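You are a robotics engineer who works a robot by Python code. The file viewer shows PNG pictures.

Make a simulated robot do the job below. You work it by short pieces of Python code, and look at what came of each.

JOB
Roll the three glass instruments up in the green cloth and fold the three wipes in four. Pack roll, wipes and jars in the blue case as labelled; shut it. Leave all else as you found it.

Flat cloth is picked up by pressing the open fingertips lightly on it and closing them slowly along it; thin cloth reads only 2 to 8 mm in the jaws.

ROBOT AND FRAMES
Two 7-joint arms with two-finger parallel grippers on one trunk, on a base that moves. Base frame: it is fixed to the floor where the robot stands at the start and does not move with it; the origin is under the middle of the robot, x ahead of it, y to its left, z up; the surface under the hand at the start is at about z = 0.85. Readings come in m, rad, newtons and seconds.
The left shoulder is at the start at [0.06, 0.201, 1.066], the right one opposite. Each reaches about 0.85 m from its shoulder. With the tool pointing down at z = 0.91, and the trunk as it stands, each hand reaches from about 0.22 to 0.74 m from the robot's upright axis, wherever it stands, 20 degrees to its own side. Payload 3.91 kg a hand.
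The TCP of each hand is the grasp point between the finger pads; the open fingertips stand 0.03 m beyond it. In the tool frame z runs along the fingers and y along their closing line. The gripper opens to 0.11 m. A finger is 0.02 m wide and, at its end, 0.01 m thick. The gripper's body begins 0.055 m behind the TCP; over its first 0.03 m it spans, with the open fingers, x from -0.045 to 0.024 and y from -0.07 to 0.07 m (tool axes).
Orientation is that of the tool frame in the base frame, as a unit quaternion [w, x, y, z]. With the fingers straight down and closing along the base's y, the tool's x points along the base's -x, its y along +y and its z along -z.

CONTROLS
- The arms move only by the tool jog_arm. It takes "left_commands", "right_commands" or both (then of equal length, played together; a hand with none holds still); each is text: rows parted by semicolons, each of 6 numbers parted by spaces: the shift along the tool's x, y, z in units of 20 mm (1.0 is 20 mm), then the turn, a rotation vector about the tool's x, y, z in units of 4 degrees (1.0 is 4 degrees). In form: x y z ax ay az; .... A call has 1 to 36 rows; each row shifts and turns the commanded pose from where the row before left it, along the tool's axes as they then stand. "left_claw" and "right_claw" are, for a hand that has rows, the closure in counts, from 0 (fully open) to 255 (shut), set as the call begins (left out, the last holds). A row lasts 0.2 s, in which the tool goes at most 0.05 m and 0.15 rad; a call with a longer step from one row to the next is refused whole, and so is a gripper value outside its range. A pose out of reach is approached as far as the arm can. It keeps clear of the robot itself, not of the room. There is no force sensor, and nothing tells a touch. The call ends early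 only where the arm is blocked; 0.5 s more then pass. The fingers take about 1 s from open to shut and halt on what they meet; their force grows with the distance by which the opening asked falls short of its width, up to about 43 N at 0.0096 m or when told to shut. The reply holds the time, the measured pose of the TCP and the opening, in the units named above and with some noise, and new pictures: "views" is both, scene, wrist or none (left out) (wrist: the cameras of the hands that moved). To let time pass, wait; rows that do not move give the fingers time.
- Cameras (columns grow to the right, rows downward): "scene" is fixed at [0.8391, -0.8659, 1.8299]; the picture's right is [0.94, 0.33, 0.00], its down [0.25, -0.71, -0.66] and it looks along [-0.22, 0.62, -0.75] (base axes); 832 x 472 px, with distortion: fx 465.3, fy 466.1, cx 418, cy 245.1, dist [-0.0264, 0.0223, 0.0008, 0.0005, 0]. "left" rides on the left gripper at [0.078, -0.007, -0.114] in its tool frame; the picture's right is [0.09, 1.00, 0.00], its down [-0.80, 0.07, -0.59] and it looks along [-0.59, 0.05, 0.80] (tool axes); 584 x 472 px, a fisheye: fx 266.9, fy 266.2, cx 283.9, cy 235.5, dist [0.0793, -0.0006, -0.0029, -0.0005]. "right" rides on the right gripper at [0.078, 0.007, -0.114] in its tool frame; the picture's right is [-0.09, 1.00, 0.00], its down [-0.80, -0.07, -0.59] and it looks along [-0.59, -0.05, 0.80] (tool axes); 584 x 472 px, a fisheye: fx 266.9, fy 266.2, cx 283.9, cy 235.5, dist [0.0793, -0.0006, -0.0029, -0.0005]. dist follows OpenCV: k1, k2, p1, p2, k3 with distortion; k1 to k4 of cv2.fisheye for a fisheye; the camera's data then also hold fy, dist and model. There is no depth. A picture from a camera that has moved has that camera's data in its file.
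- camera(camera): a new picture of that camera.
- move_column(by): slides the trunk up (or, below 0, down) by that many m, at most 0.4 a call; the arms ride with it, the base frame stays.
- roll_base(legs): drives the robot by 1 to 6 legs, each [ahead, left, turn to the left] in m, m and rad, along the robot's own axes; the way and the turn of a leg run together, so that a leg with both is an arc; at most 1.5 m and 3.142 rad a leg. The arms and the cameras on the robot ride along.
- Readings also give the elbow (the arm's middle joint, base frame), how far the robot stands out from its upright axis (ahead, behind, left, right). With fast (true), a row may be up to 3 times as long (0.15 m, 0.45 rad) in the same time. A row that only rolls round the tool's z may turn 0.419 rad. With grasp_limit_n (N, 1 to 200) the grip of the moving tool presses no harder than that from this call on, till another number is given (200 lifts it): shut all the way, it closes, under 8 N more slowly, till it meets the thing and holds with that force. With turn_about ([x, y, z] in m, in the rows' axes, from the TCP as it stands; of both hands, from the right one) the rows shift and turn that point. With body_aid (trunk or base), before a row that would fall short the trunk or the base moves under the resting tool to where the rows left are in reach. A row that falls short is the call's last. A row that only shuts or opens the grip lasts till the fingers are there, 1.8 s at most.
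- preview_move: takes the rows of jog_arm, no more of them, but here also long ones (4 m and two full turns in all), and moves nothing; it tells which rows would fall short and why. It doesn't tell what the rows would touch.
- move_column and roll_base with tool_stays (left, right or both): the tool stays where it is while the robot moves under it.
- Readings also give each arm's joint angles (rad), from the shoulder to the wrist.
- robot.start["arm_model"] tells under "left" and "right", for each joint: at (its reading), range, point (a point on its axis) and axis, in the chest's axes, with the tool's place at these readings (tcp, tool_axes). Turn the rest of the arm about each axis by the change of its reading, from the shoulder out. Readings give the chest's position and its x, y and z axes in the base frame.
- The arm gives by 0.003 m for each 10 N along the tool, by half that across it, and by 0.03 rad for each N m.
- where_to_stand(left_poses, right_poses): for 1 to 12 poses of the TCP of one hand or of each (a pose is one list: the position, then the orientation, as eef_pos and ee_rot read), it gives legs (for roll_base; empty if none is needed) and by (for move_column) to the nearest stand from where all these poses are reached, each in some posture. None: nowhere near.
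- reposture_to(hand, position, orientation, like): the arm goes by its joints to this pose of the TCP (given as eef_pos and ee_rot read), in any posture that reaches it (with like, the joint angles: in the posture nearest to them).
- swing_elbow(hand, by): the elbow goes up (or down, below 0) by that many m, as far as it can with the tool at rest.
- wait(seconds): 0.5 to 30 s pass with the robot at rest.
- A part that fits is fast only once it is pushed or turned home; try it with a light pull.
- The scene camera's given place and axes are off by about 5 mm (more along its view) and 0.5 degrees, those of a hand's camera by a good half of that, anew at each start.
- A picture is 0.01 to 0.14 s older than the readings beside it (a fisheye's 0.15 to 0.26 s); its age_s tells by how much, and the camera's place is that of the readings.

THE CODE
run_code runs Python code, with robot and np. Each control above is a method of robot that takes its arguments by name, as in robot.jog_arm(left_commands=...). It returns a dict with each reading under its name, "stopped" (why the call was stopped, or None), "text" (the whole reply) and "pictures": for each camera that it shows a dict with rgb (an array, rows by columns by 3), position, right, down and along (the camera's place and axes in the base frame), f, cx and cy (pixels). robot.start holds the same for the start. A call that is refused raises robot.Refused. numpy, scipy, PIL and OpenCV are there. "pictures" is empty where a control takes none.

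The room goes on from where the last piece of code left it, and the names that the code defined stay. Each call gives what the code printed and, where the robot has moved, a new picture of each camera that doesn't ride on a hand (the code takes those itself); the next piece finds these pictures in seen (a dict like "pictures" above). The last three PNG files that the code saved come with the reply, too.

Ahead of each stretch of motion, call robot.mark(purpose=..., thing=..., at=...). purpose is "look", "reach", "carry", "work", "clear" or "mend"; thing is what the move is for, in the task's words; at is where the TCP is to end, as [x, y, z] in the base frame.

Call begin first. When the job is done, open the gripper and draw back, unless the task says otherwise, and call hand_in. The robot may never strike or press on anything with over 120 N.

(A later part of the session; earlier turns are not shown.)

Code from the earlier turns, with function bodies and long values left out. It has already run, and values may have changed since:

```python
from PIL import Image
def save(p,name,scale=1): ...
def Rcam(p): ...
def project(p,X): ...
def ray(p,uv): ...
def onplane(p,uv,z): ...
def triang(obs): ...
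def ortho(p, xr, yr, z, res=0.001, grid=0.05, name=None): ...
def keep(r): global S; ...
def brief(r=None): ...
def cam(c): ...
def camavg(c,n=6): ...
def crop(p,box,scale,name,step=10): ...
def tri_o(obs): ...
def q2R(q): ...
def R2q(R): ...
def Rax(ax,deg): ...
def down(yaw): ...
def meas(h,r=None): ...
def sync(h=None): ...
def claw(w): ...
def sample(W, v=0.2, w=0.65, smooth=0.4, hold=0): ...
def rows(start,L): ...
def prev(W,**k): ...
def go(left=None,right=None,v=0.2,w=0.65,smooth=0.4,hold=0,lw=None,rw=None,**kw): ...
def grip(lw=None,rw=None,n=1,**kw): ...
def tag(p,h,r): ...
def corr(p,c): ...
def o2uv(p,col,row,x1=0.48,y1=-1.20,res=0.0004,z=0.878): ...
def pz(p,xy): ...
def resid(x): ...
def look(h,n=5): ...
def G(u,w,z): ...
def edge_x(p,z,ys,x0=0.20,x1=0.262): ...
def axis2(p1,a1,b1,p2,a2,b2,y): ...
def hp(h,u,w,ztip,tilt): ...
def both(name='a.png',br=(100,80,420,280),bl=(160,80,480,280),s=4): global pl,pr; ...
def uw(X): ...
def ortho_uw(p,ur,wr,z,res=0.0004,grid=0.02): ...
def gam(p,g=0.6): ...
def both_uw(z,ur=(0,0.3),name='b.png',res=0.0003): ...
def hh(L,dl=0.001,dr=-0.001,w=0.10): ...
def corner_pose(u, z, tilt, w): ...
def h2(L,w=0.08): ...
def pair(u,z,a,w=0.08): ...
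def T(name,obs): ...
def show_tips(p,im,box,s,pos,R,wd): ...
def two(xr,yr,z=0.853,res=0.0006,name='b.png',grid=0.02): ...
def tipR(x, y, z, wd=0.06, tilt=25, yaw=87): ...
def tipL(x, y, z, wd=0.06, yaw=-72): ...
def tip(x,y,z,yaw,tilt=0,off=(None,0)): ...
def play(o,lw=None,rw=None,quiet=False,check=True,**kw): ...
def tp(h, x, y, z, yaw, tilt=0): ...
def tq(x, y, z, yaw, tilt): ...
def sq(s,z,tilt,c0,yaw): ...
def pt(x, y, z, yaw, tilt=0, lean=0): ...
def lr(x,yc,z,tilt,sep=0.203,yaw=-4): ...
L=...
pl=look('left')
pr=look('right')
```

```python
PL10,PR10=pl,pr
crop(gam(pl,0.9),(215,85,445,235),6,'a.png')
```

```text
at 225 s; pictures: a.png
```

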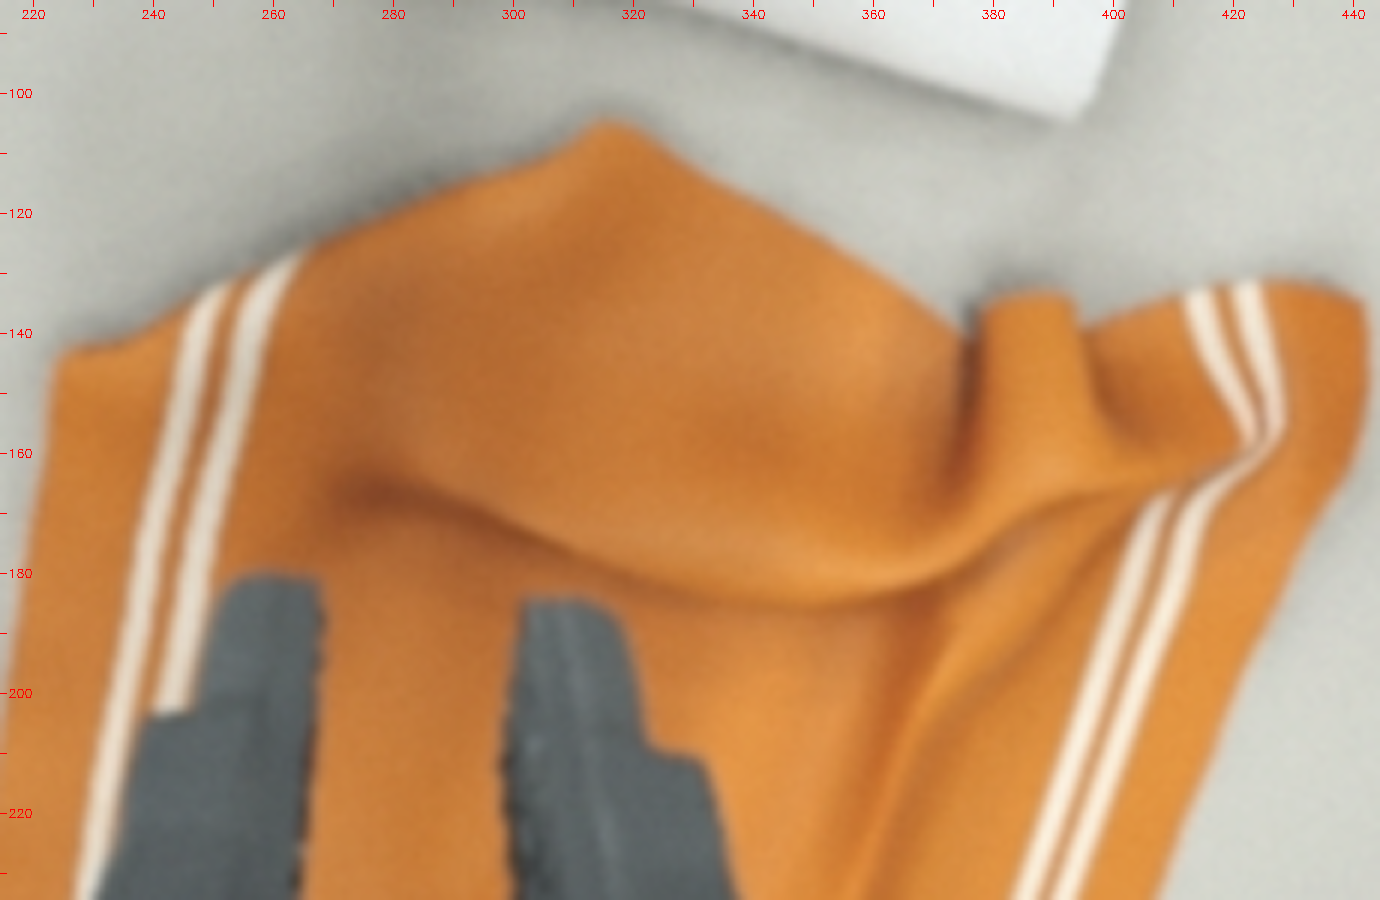

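```python
a=np.array([0.5335+0.018,-1.141,0.8780])
robot.mark(purpose='reach',thing='orange wipe (hem by the tucked corner)',at=a.tolist())
go(left=[(a+[0,0.005,0.04],down(-97)),(a,None)],v=[0.14,0.05],lw=0.044)
robot.mark(purpose='work',thing='orange wipe (free the tucked corner)',at=(a+[0,0,0.07]).tolist())
grip(lw=0,grasp_limit_n=7.9)
go(left=[(a+[0.002,0,0.02],None),(a+[0.015,0,0.075],None)],v=0.07,lw=0,grasp_limit_n=20,hold=1)
pl=look('left'); pr=look('right')
crop(pl,(150,30,480,275),4,'a.png'); crop(pr,(150,130,420,275),4,'b.png')
```

```text
t=227.6 left at [ 0.5519 -1.1394  0.8811] err mm [0.4 1.6 3.1] deg [-0.  -0.5 -0.4] w 0.0442
t=230.5 left at [ 0.5525 -1.14    0.8813] err mm [1.  1.  3.3] deg [-0.1 -0.4 -0.4] w 0.0055
t=232.6 left at [ 0.5657 -1.1397  0.9537] err mm [-0.8  1.3  0.7] deg [-0.2 -0.3 -0.4] w 0.0025
at 233 s; pictures: scene, a.png, b.png
```

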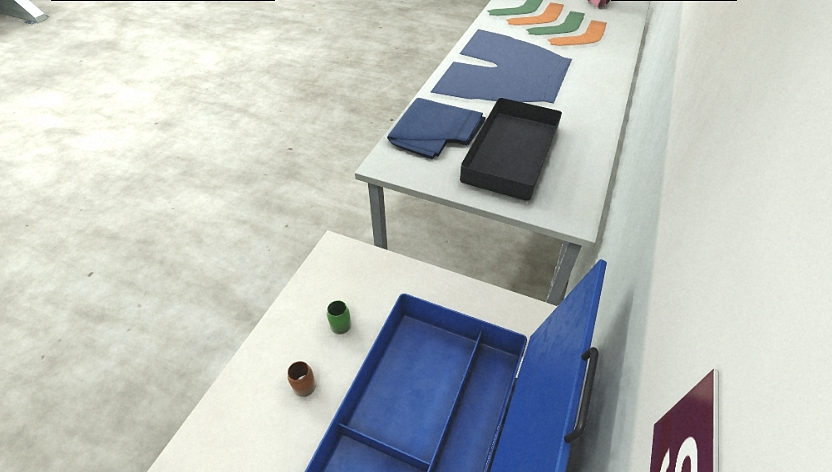

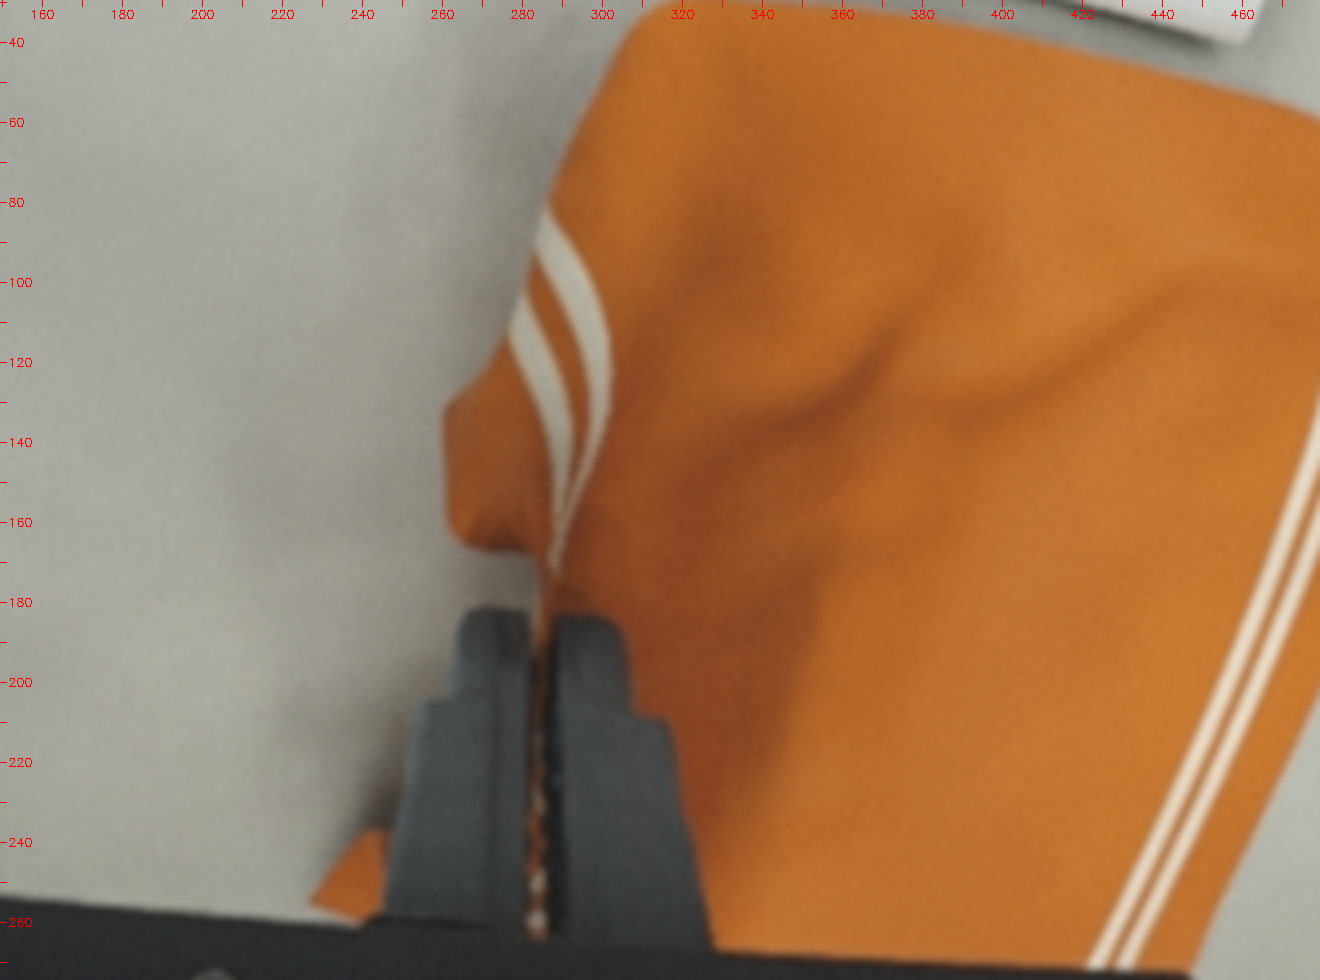

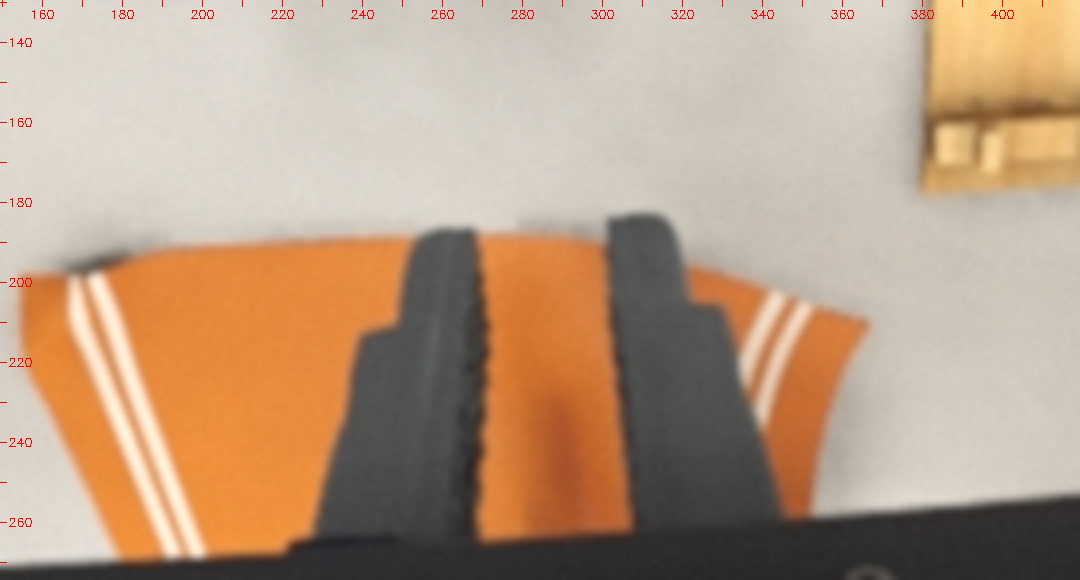

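```python
robot.mark(purpose='look',thing='orange wipe (underside of the lifted corner)',at=[0.46,-1.28,0.97])
go(right=[pt(0.47,-1.27,0.945,35,38)],v=0.15,rw=0.06)
pr=look('right'); save(gam(pr,0.8),'a.png',2)
```

```text
t=235.4 right at [ 0.454  -1.2824  0.968 ] err mm [-0.9 -1.8 -0.6] deg [ 0.  -0.1  0.3] w 0.0602
at 235 s; pictures: scene, a.png
```

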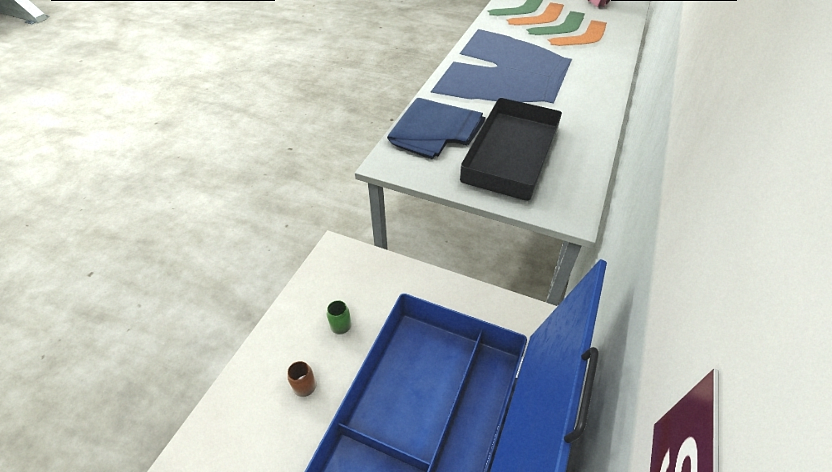

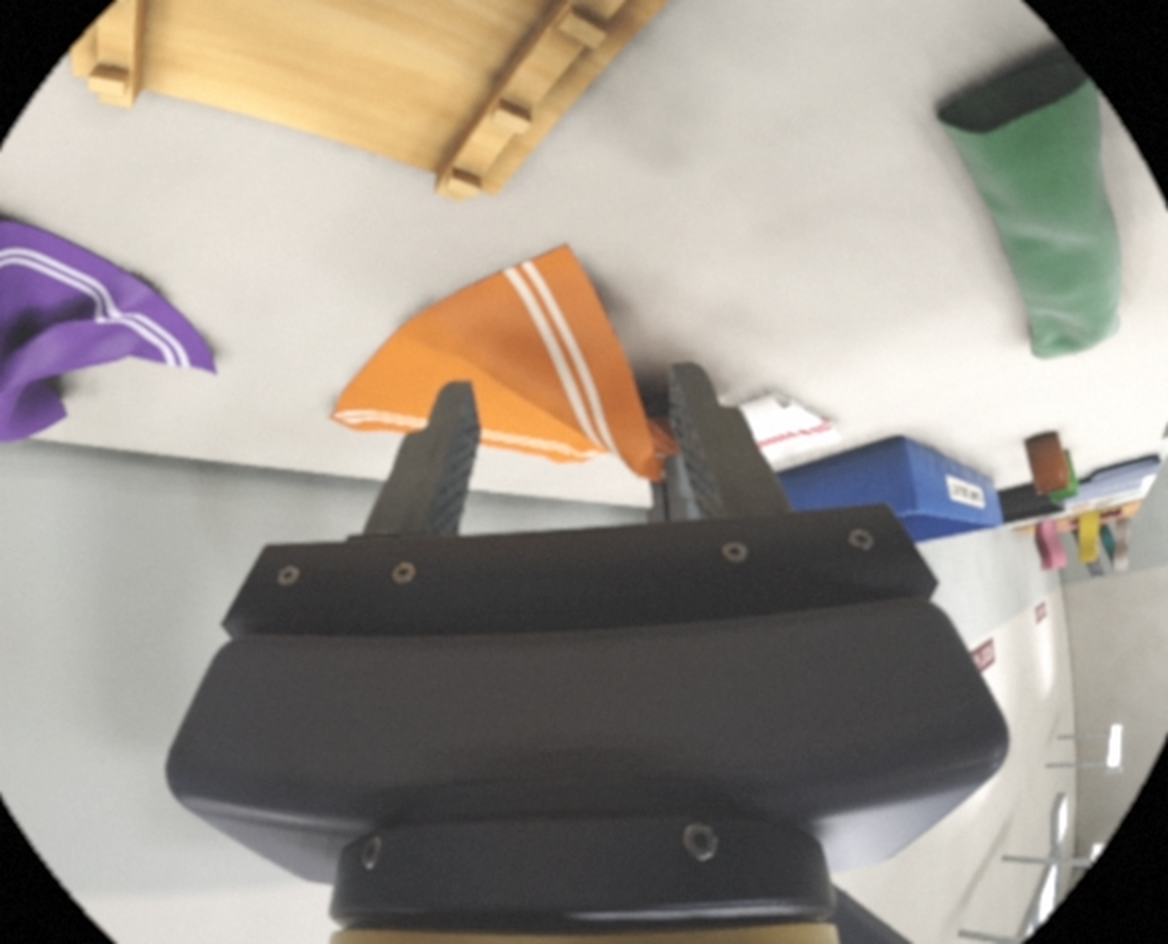

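```python
grip(rw=0.10,n=2)
pr=look('right',8); crop(gam(pr,0.7),(285,170,385,265),12,'a.png')
```

```text
t=236.5 right at [ 0.4542 -1.2825  0.9682] err mm [-0.7 -1.9 -0.4] deg [-0.1  0.   0.2] w 0.1003
at 237 s; pictures: scene, a.png
```

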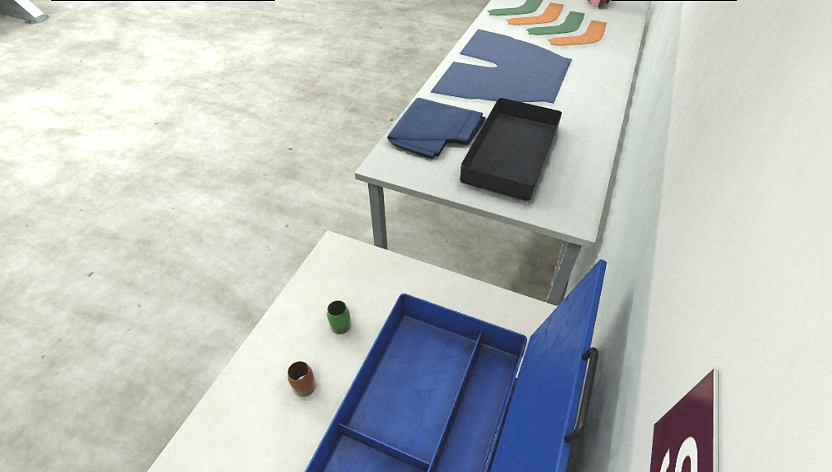

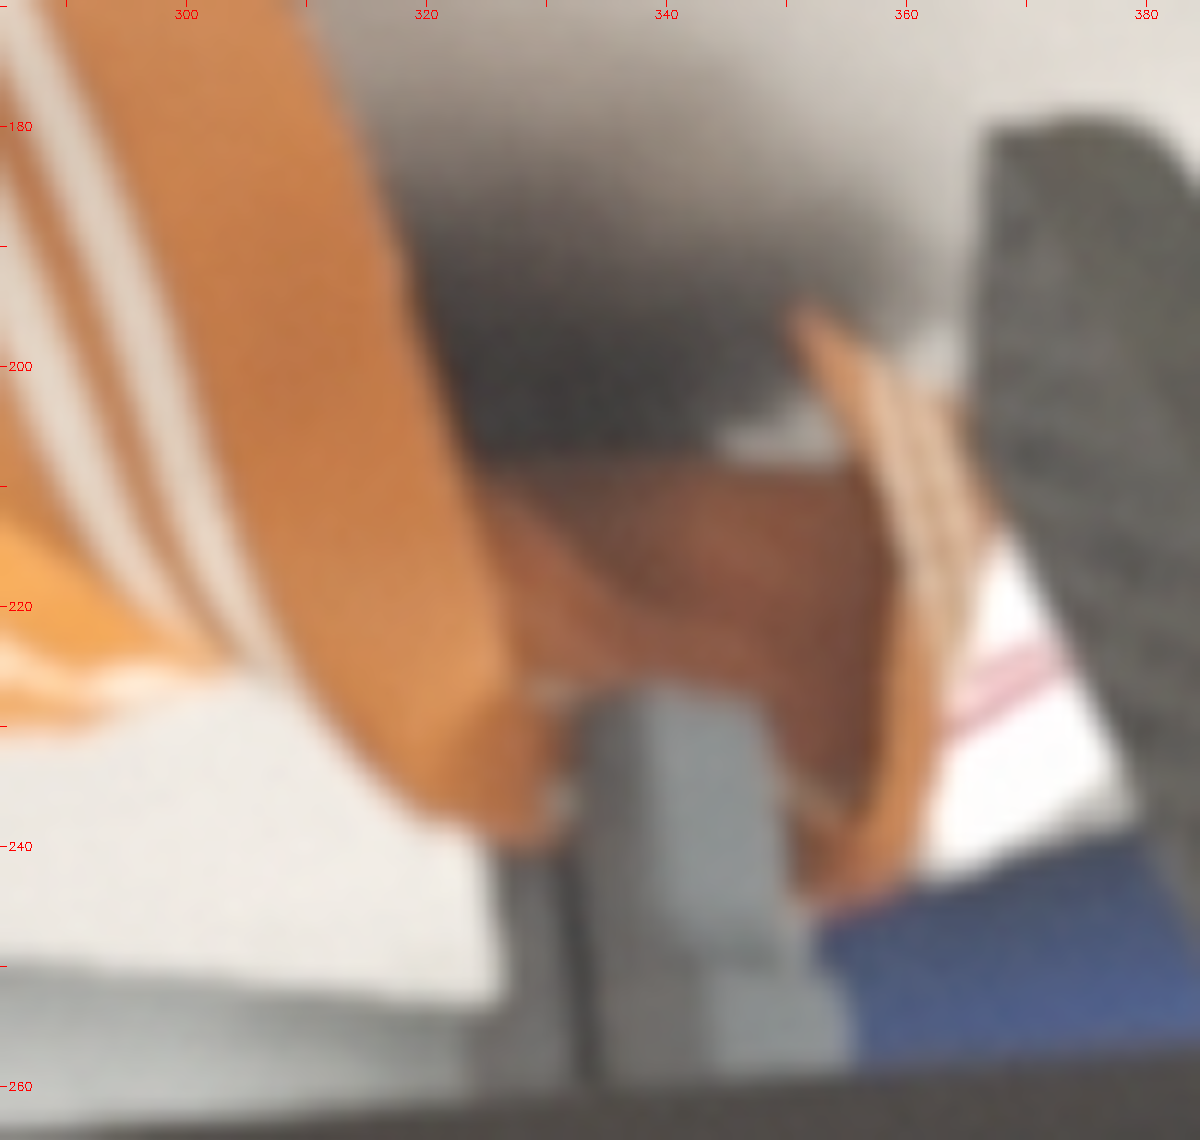

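```python
pl=look('left'); pr=look('right')
save(pl,'l.png',1.6); save(pr,'r.png',1.6)
brief()
```

```text
stopped None | clock 236.5 | left_eef_pos [0.5657, -1.1394, 0.9533] | left_ee_rot [0.003, 0.751, 0.66, 0.002] | left_gripper_width 0.0025 | right_eef_pos [0.4542, -1.2825, 0.9682] | right_ee_rot [0.31, -0.286, 0.901, 0.098] | right_gripper_width 0.1003 | robot x, y, heading [0.07, -1.2382, -0.061] | trunk travel left (down, up) [-0.579, 0.011] |
at 237 s; pictures: l.png, r.png
```

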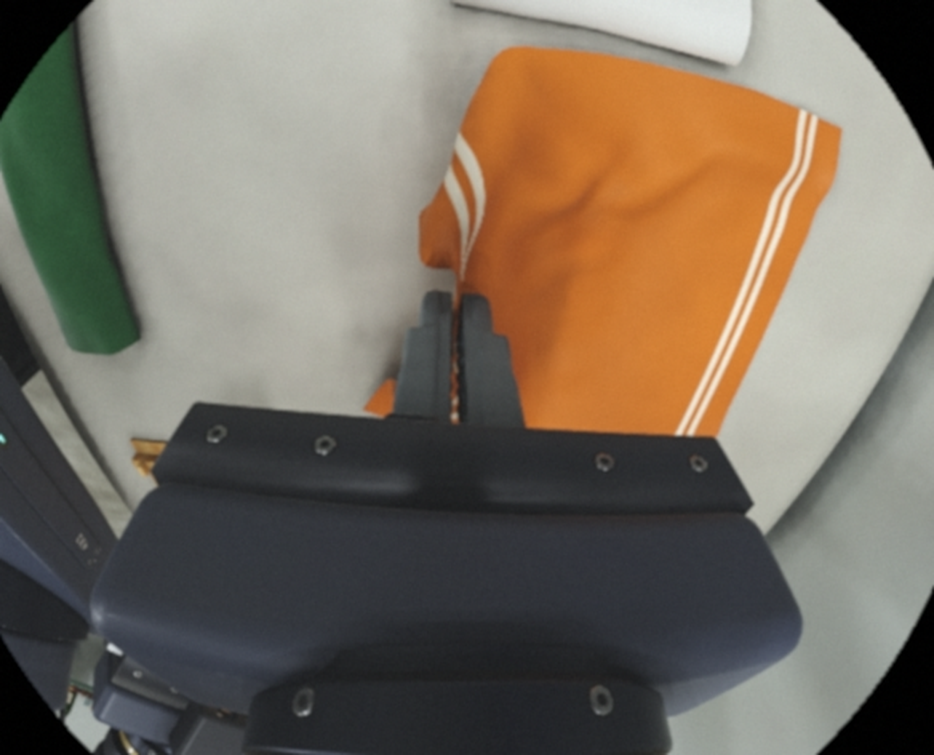

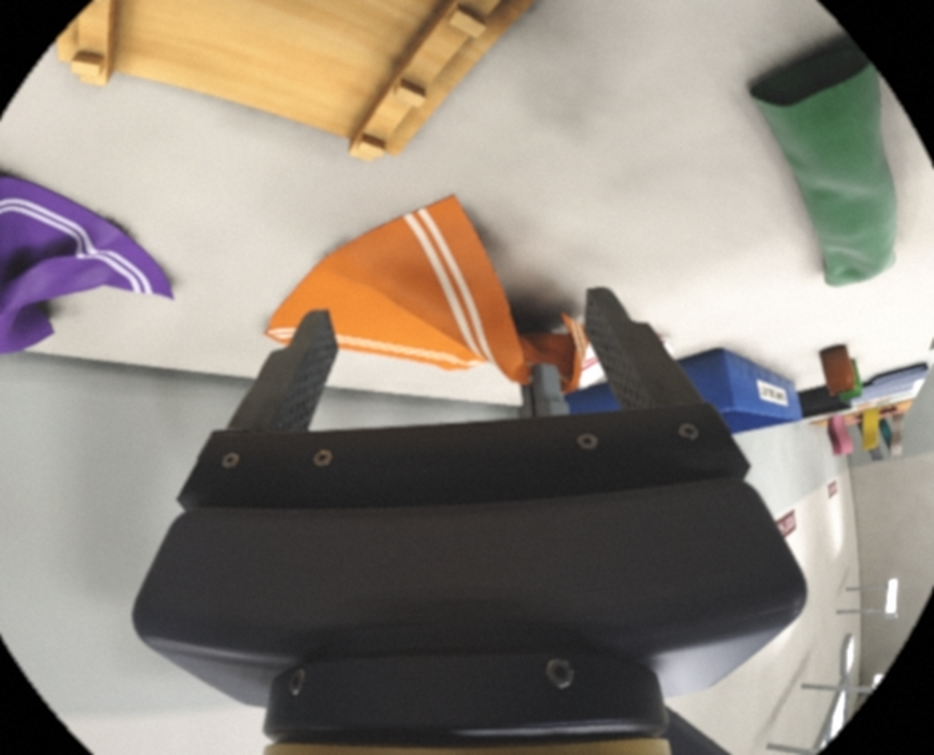

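```python
a=crop(gam(pr,0.7) if isinstance(gam(pr,0.7),dict) else pr,(290,170,400,270),8,'c1.png')
b=crop(pl,(240,10,380,200),5,'c2.png')
print(pr['position'],pl['position'])
```

```text
[ 0.34020396 -1.35487001  1.01092001] [ 0.56788409 -1.06180491  1.0658807 ]
at 237 s; pictures: c1.png, c2.png
```

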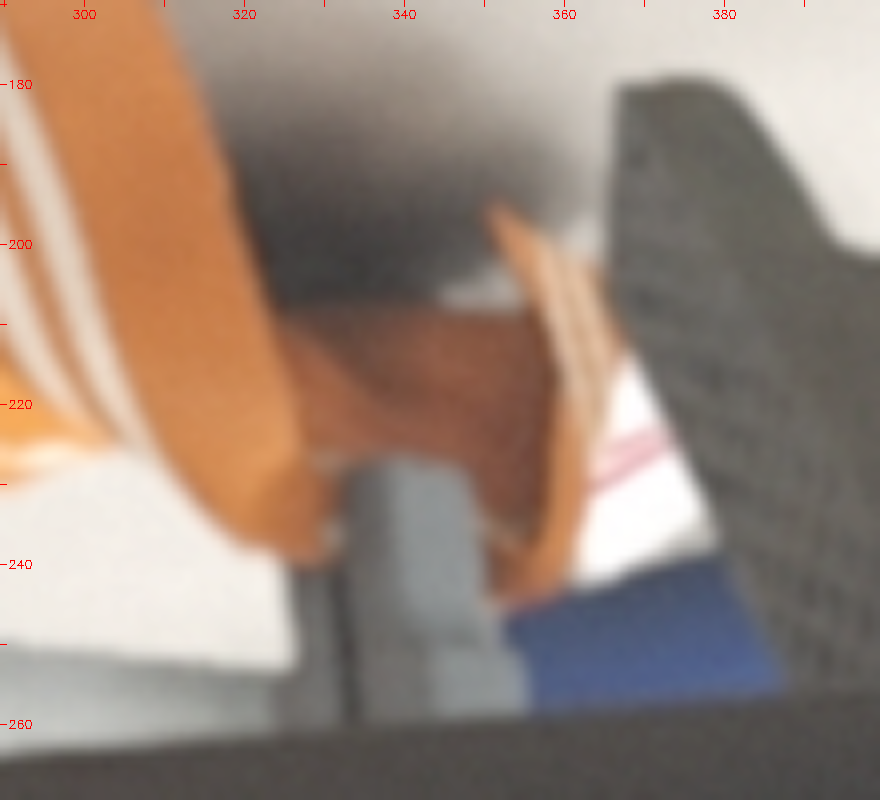

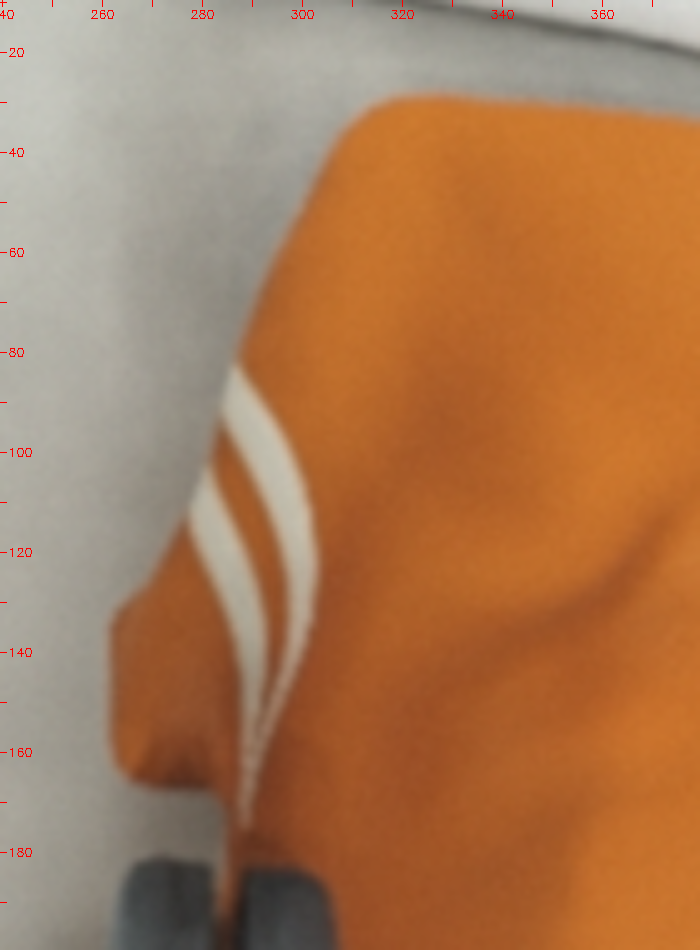

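```python
for z in [0.85,0.86,0.87,0.88,0.89]:
    X=onplane(pr,[(350.5,194)],z)[0]; print(z,X.round(3),project(pl,X).round(0))
# hem fold point
for z in [0.90,0.91,0.92,0.93,0.94]:
    X=onplane(pr,[(358,243)],z)[0]; print('hem',z,X.round(3),project(pl,X).round(0))
for z in [0.85,0.86,0.87,0.88]:
    X=onplane(pl,[(312,32)],z)[0]; print('edgefold',z,X.round(3),project(pr,X).round(0))
print('NR',onplane(pr,[(455/1.6,195/1.6)],0.851), 'FR',onplane(pr,[(266/1.6,333/1.6)],0.851),'FL',onplane(pl,[(841/1.6,129/1.6)],0.851))
two((0.46,0.82),(-1.38,-1.0),0.851,0.0006,'b.png')
```

```text
0.85 [ 0.592 -1.077  0.85 ] [[314.  81.]]
0.86 [ 0.576 -1.095  0.86 ] [[294. 105.]]
0.87 [ 0.56  -1.112  0.87 ] [[274. 132.]]
0.88 [ 0.545 -1.129  0.88 ] [[253. 159.]]
0.89 [ 0.529 -1.146  0.89 ] [[233. 187.]]
hem 0.9 [ 0.668 -0.992  0.9  ] [[453. -42.]]
hem 0.91 [ 0.638 -1.025  0.91 ] [[412.  -2.]]
hem 0.92 [ 0.609 -1.057  0.92 ] [[363.  52.]]
hem 0.93 [ 0.579 -1.09   0.93 ] [[306. 118.]]
hem 0.94 [ 0.55  -1.123  0.94 ] [[251. 187.]]
edgefold 0.85 [ 0.59  -1.041  0.85 ] [[367. 198.]]
edgefold 0.86 [ 0.589 -1.042  0.86 ] [[368. 204.]]
edgefold 0.87 [ 0.588 -1.043  0.87 ] [[369. 209.]]
edgefold 0.88 [ 0.587 -1.044  0.88 ] [[370. 215.]]
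NR [[ 0.49925395 -1.24879567  0.851     ]] FR [[ 0.74855313 -1.31554226  0.851     ]] FL [[ 0.78774258 -1.05588877  0.851     ]]
at 237 s; pictures: b.png
```

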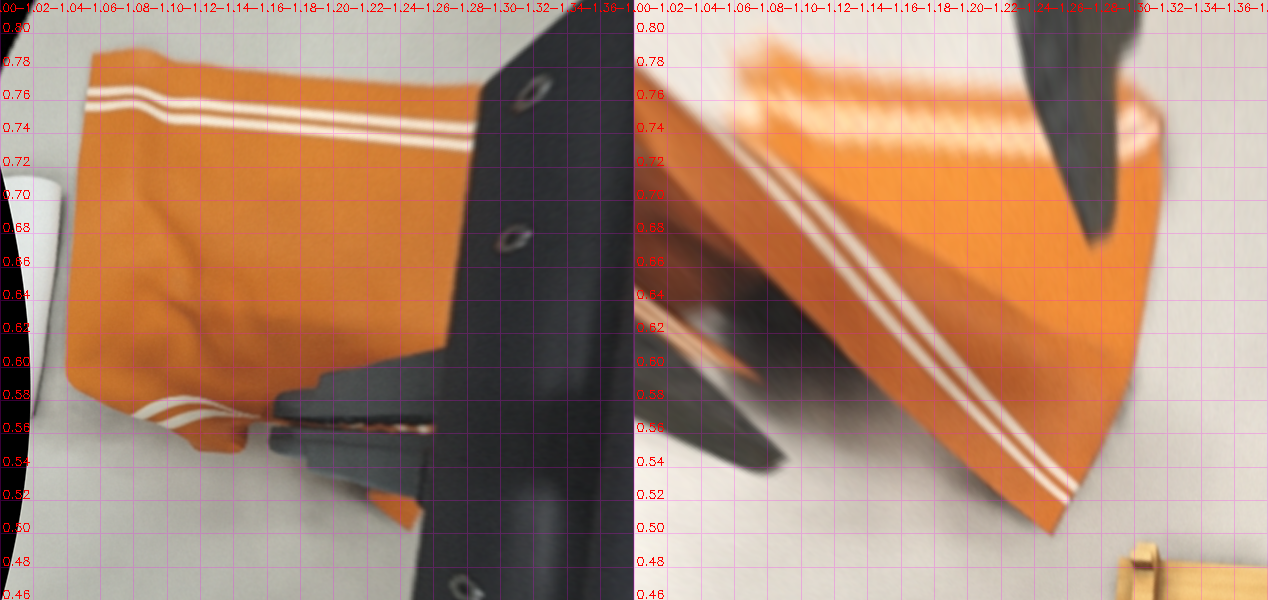

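```python
robot.mark(purpose='work',thing='orange wipe',at=[0.597,-1.168,0.912])
go(left=[((0.568,-1.141,0.936),None),((0.585,-1.157,0.925),None),((0.597,-1.168,0.912),None)],v=0.06,quiet=True)
pl=look('left'); pr=look('right')
save(pl,'l.png',1.6); crop(pr,(220,110,420,270),5,'r.png'); brief()
```

```text
stopped None | clock 238.4 | left_eef_pos [0.5961, -1.1665, 0.9122] | left_ee_rot [0.003, 0.751, 0.66, 0.001] | left_gripper_width 0.0025 | right_eef_pos [0.4542, -1.2825, 0.9681] | right_ee_rot [0.31, -0.286, 0.901, 0.098] | right_gripper_width 0.1003 | robot x, y, heading [0.07, -1.2382, -0.061] | trunk travel left (down, up) [-0.579, 0.011] |
at 238 s; pictures: scene, l.png, r.png
```

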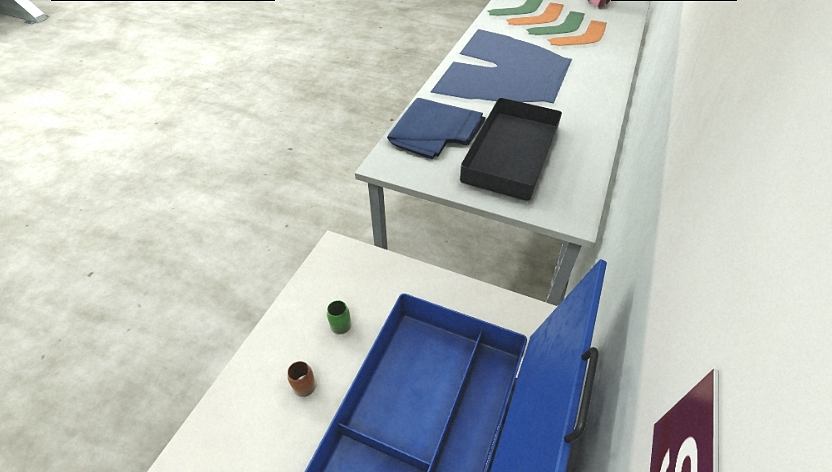

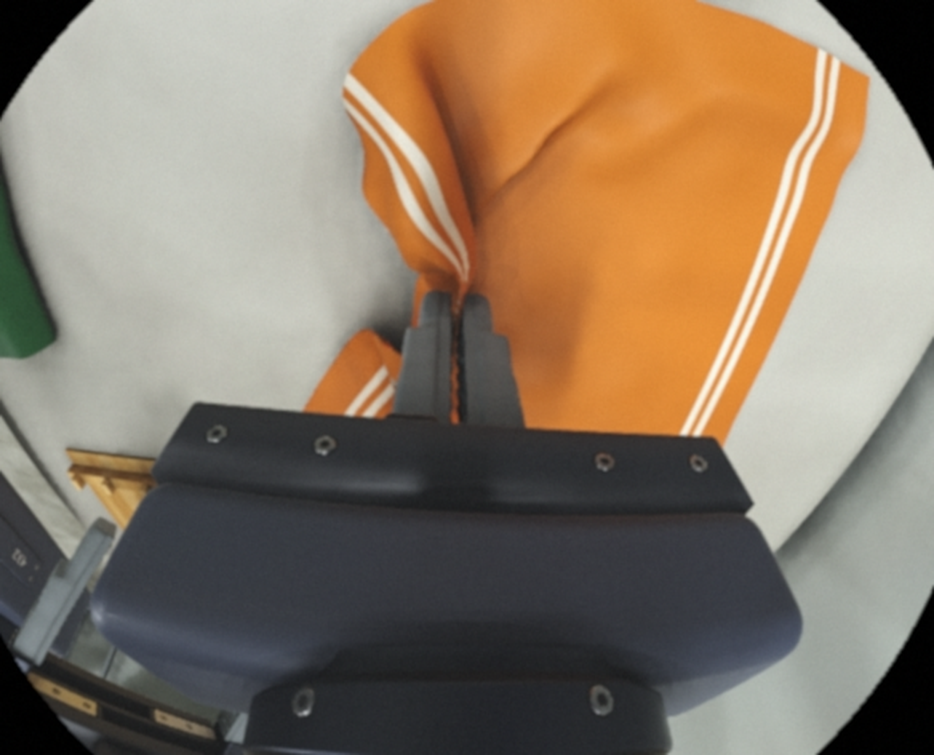

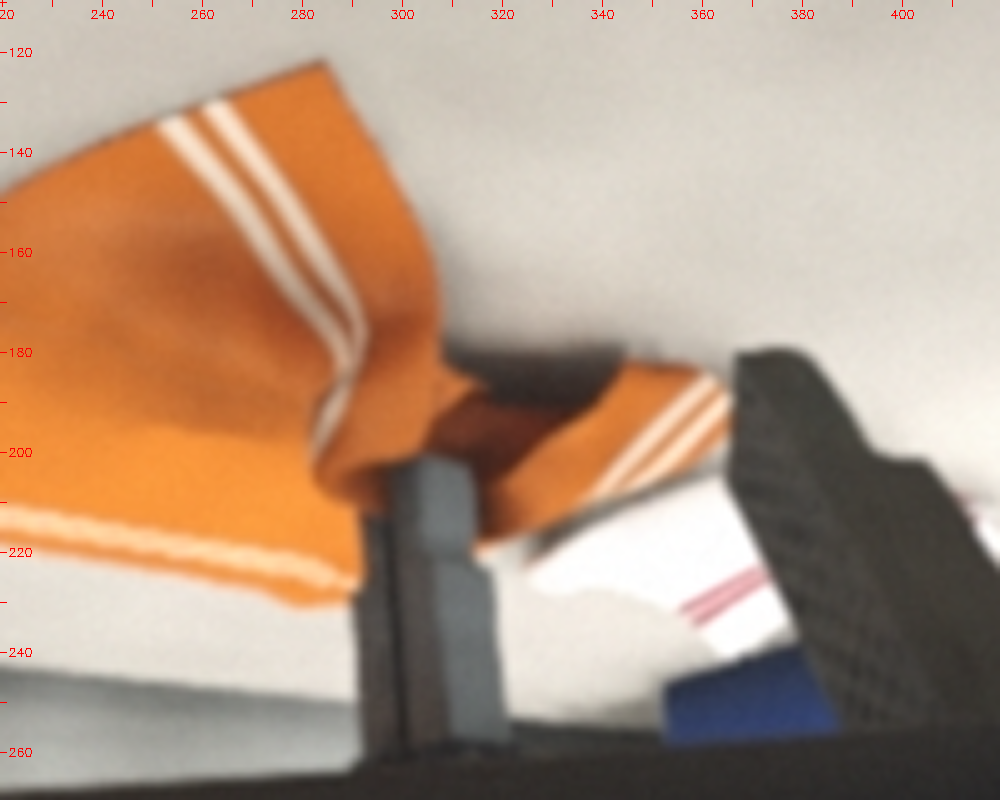

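```python
X=onplane(pr,[(344,181.5)],0.851)[0]; print(X.round(3),project(pl,X).round(0))
X=onplane(pr,[(362,184.5)],0.851)[0]; print(X.round(3),project(pl,X).round(0))
print(triang([(pr,(362,184.5)),(pl,(344/1.6,98/1.6))]))
crop(pl,(190,0,390,200),5,'c2.png')
two((0.46,0.82),(-1.38,-1.0),0.851,0.0006,'b.png')
```

```text
[ 0.564 -1.117  0.851] [[229. 109.]]
[ 0.559 -1.087  0.851] [[215.  63.]]
(array([ 0.55878854, -1.08661657,  0.85068244]), [array([ 0.2, -0. ]), array([0.5, 0.3])])
at 238 s; pictures: c2.png, b.png
```

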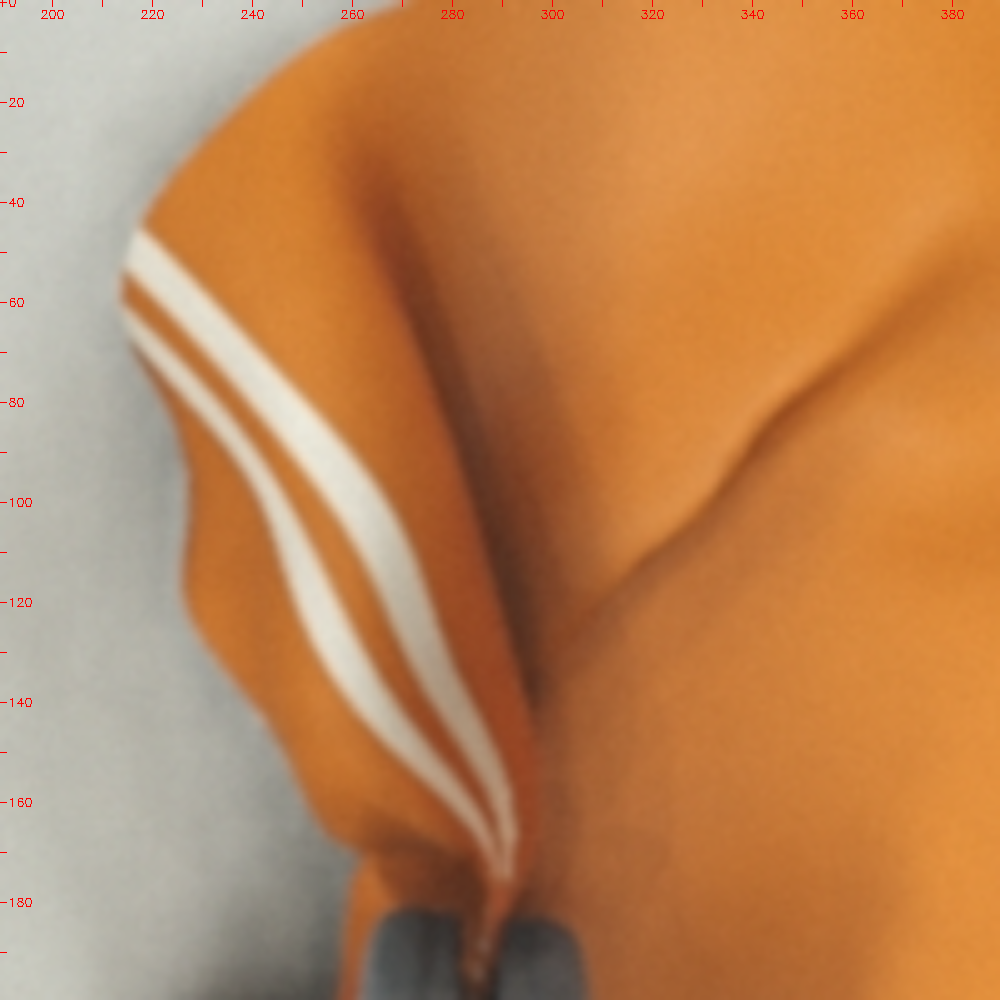

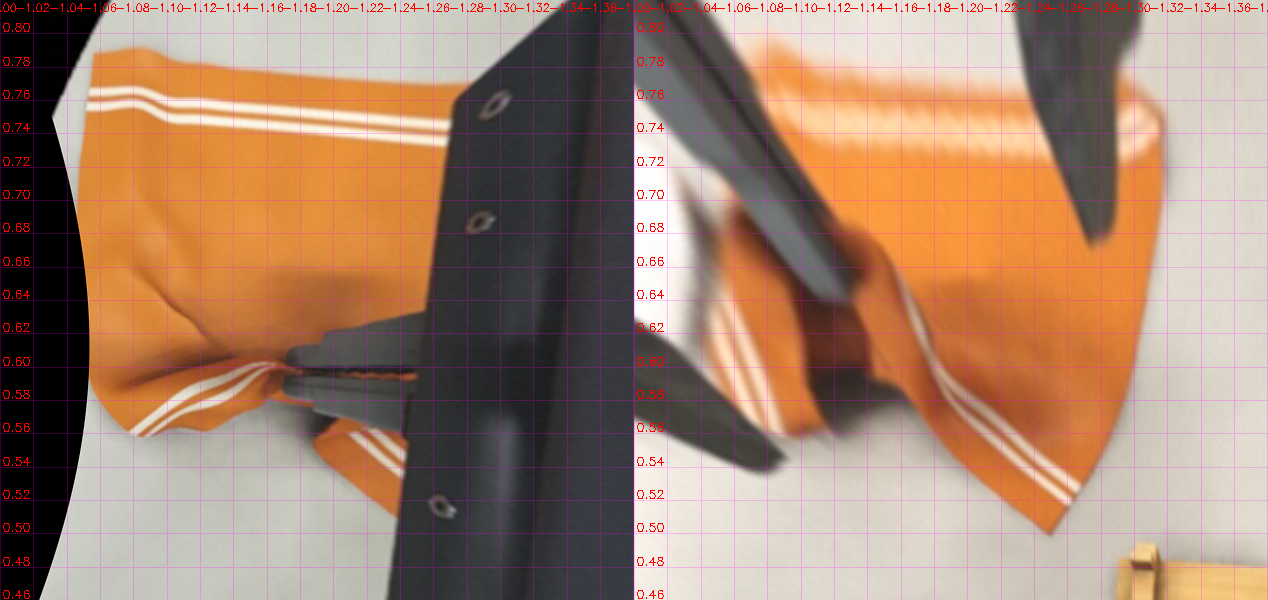

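```python
robot.mark(purpose='work',thing='orange wipe',at=[0.628,-1.165,0.894])
go(left=[((0.614,-1.167,0.905),None),((0.628,-1.165,0.894),None)],v=0.06,quiet=True)
pl=look('left'); pr=look('right')
save(pl,'l.png',1.6); crop(pr,(220,110,420,270),5,'r.png'); brief()
```

```text
stopped None | clock 239.9 | left_eef_pos [0.6279, -1.1636, 0.894] | left_ee_rot [0.003, 0.751, 0.66, 0.001] | left_gripper_width 0.0025 | right_eef_pos [0.4542, -1.2826, 0.9682] | right_ee_rot [0.31, -0.286, 0.901, 0.098] | right_gripper_width 0.1003 | robot x, y, heading [0.07, -1.2382, -0.061] | trunk travel left (down, up) [-0.579, 0.011] |
at 240 s; pictures: scene, l.png, r.png
```

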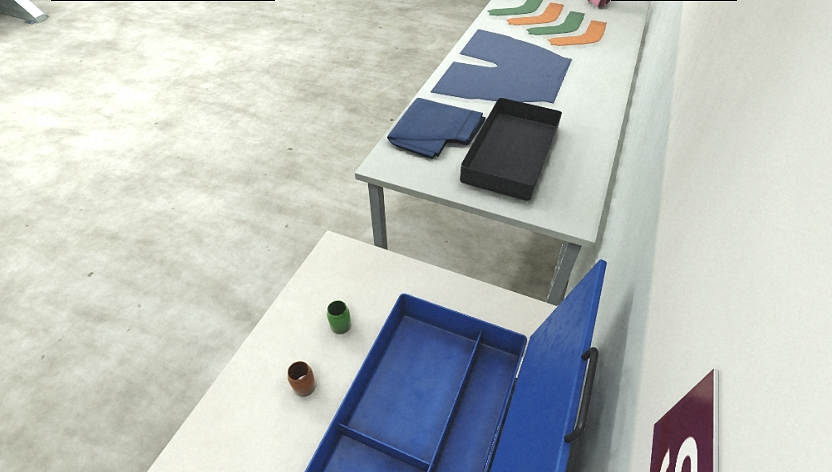

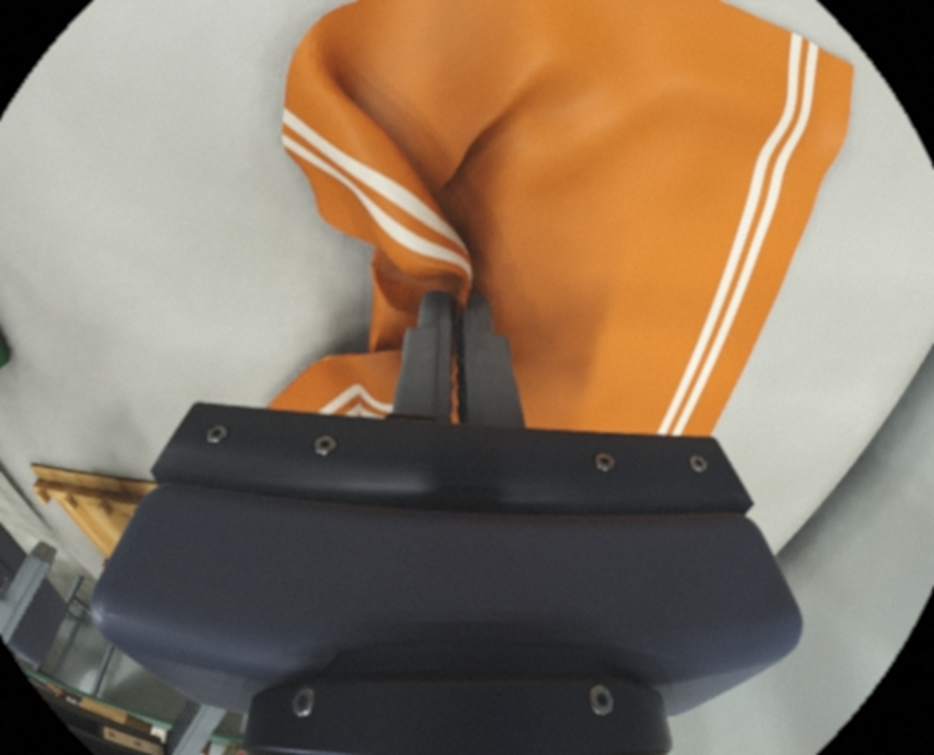

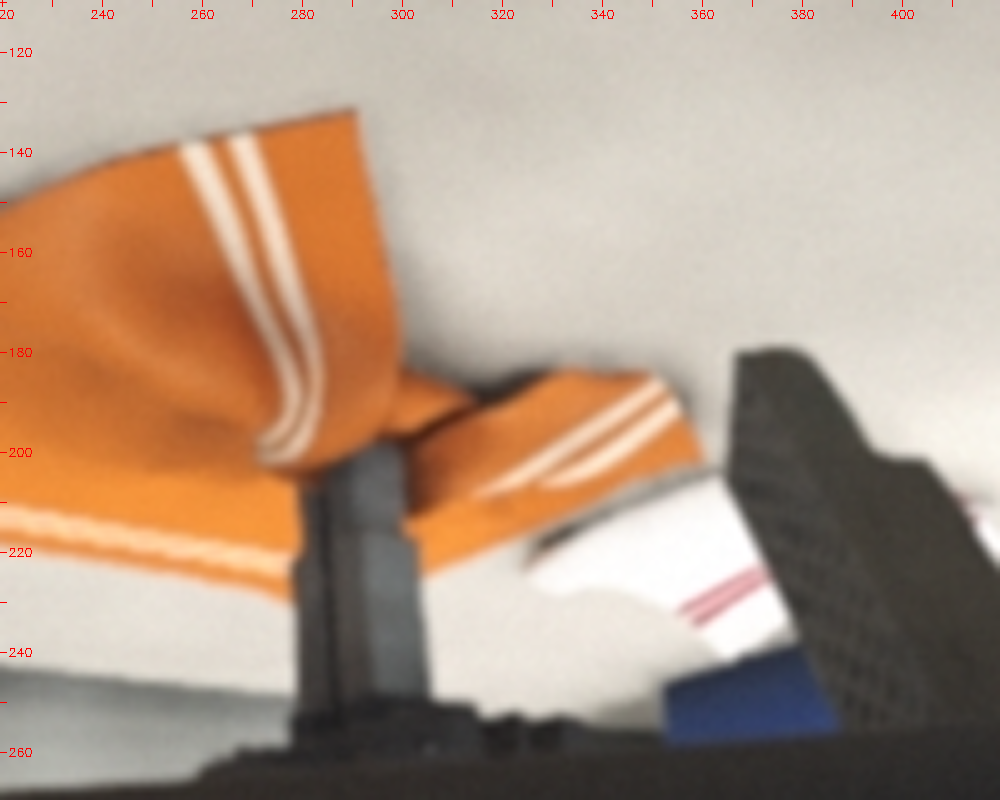

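```python
X=onplane(pr,[(331,183.5)],0.851)[0]; print(X.round(3),project(pl,X).round(0))
robot.mark(purpose='clear',thing='orange wipe',at=[0.60,-1.135,0.95])
grip(lw=0.022,quiet=True)
go(left=[((0.626,-1.163,0.925),None),((0.60,-1.135,0.95),down(-70))],v=0.12,quiet=True)
pl=look('left'); pr=look('right')
save(pl,'l.png',1.6); crop(pr,(220,110,420,270),5,'r.png'); two((0.46,0.82),(-1.38,-1.0),0.851,0.0006,'b.png'); brief()
```

```text
[ 0.577 -1.129  0.851] [[196. 142.]]
stopped None | clock 242.8 | left_eef_pos [0.6, -1.1333, 0.9509] | left_ee_rot [0.001, 0.574, 0.819, 0.001] | left_gripper_width 0.0215 | right_eef_pos [0.4542, -1.2826, 0.9681] | right_ee_rot [0.31, -0.286, 0.901, 0.098] | right_gripper_width 0.1003 | robot x, y, heading [0.07, -1.2382, -0.061] | trunk travel left (down, up) [-0.579, 0.011] |
at 243 s; pictures: scene, l.png, r.png, b.png
```

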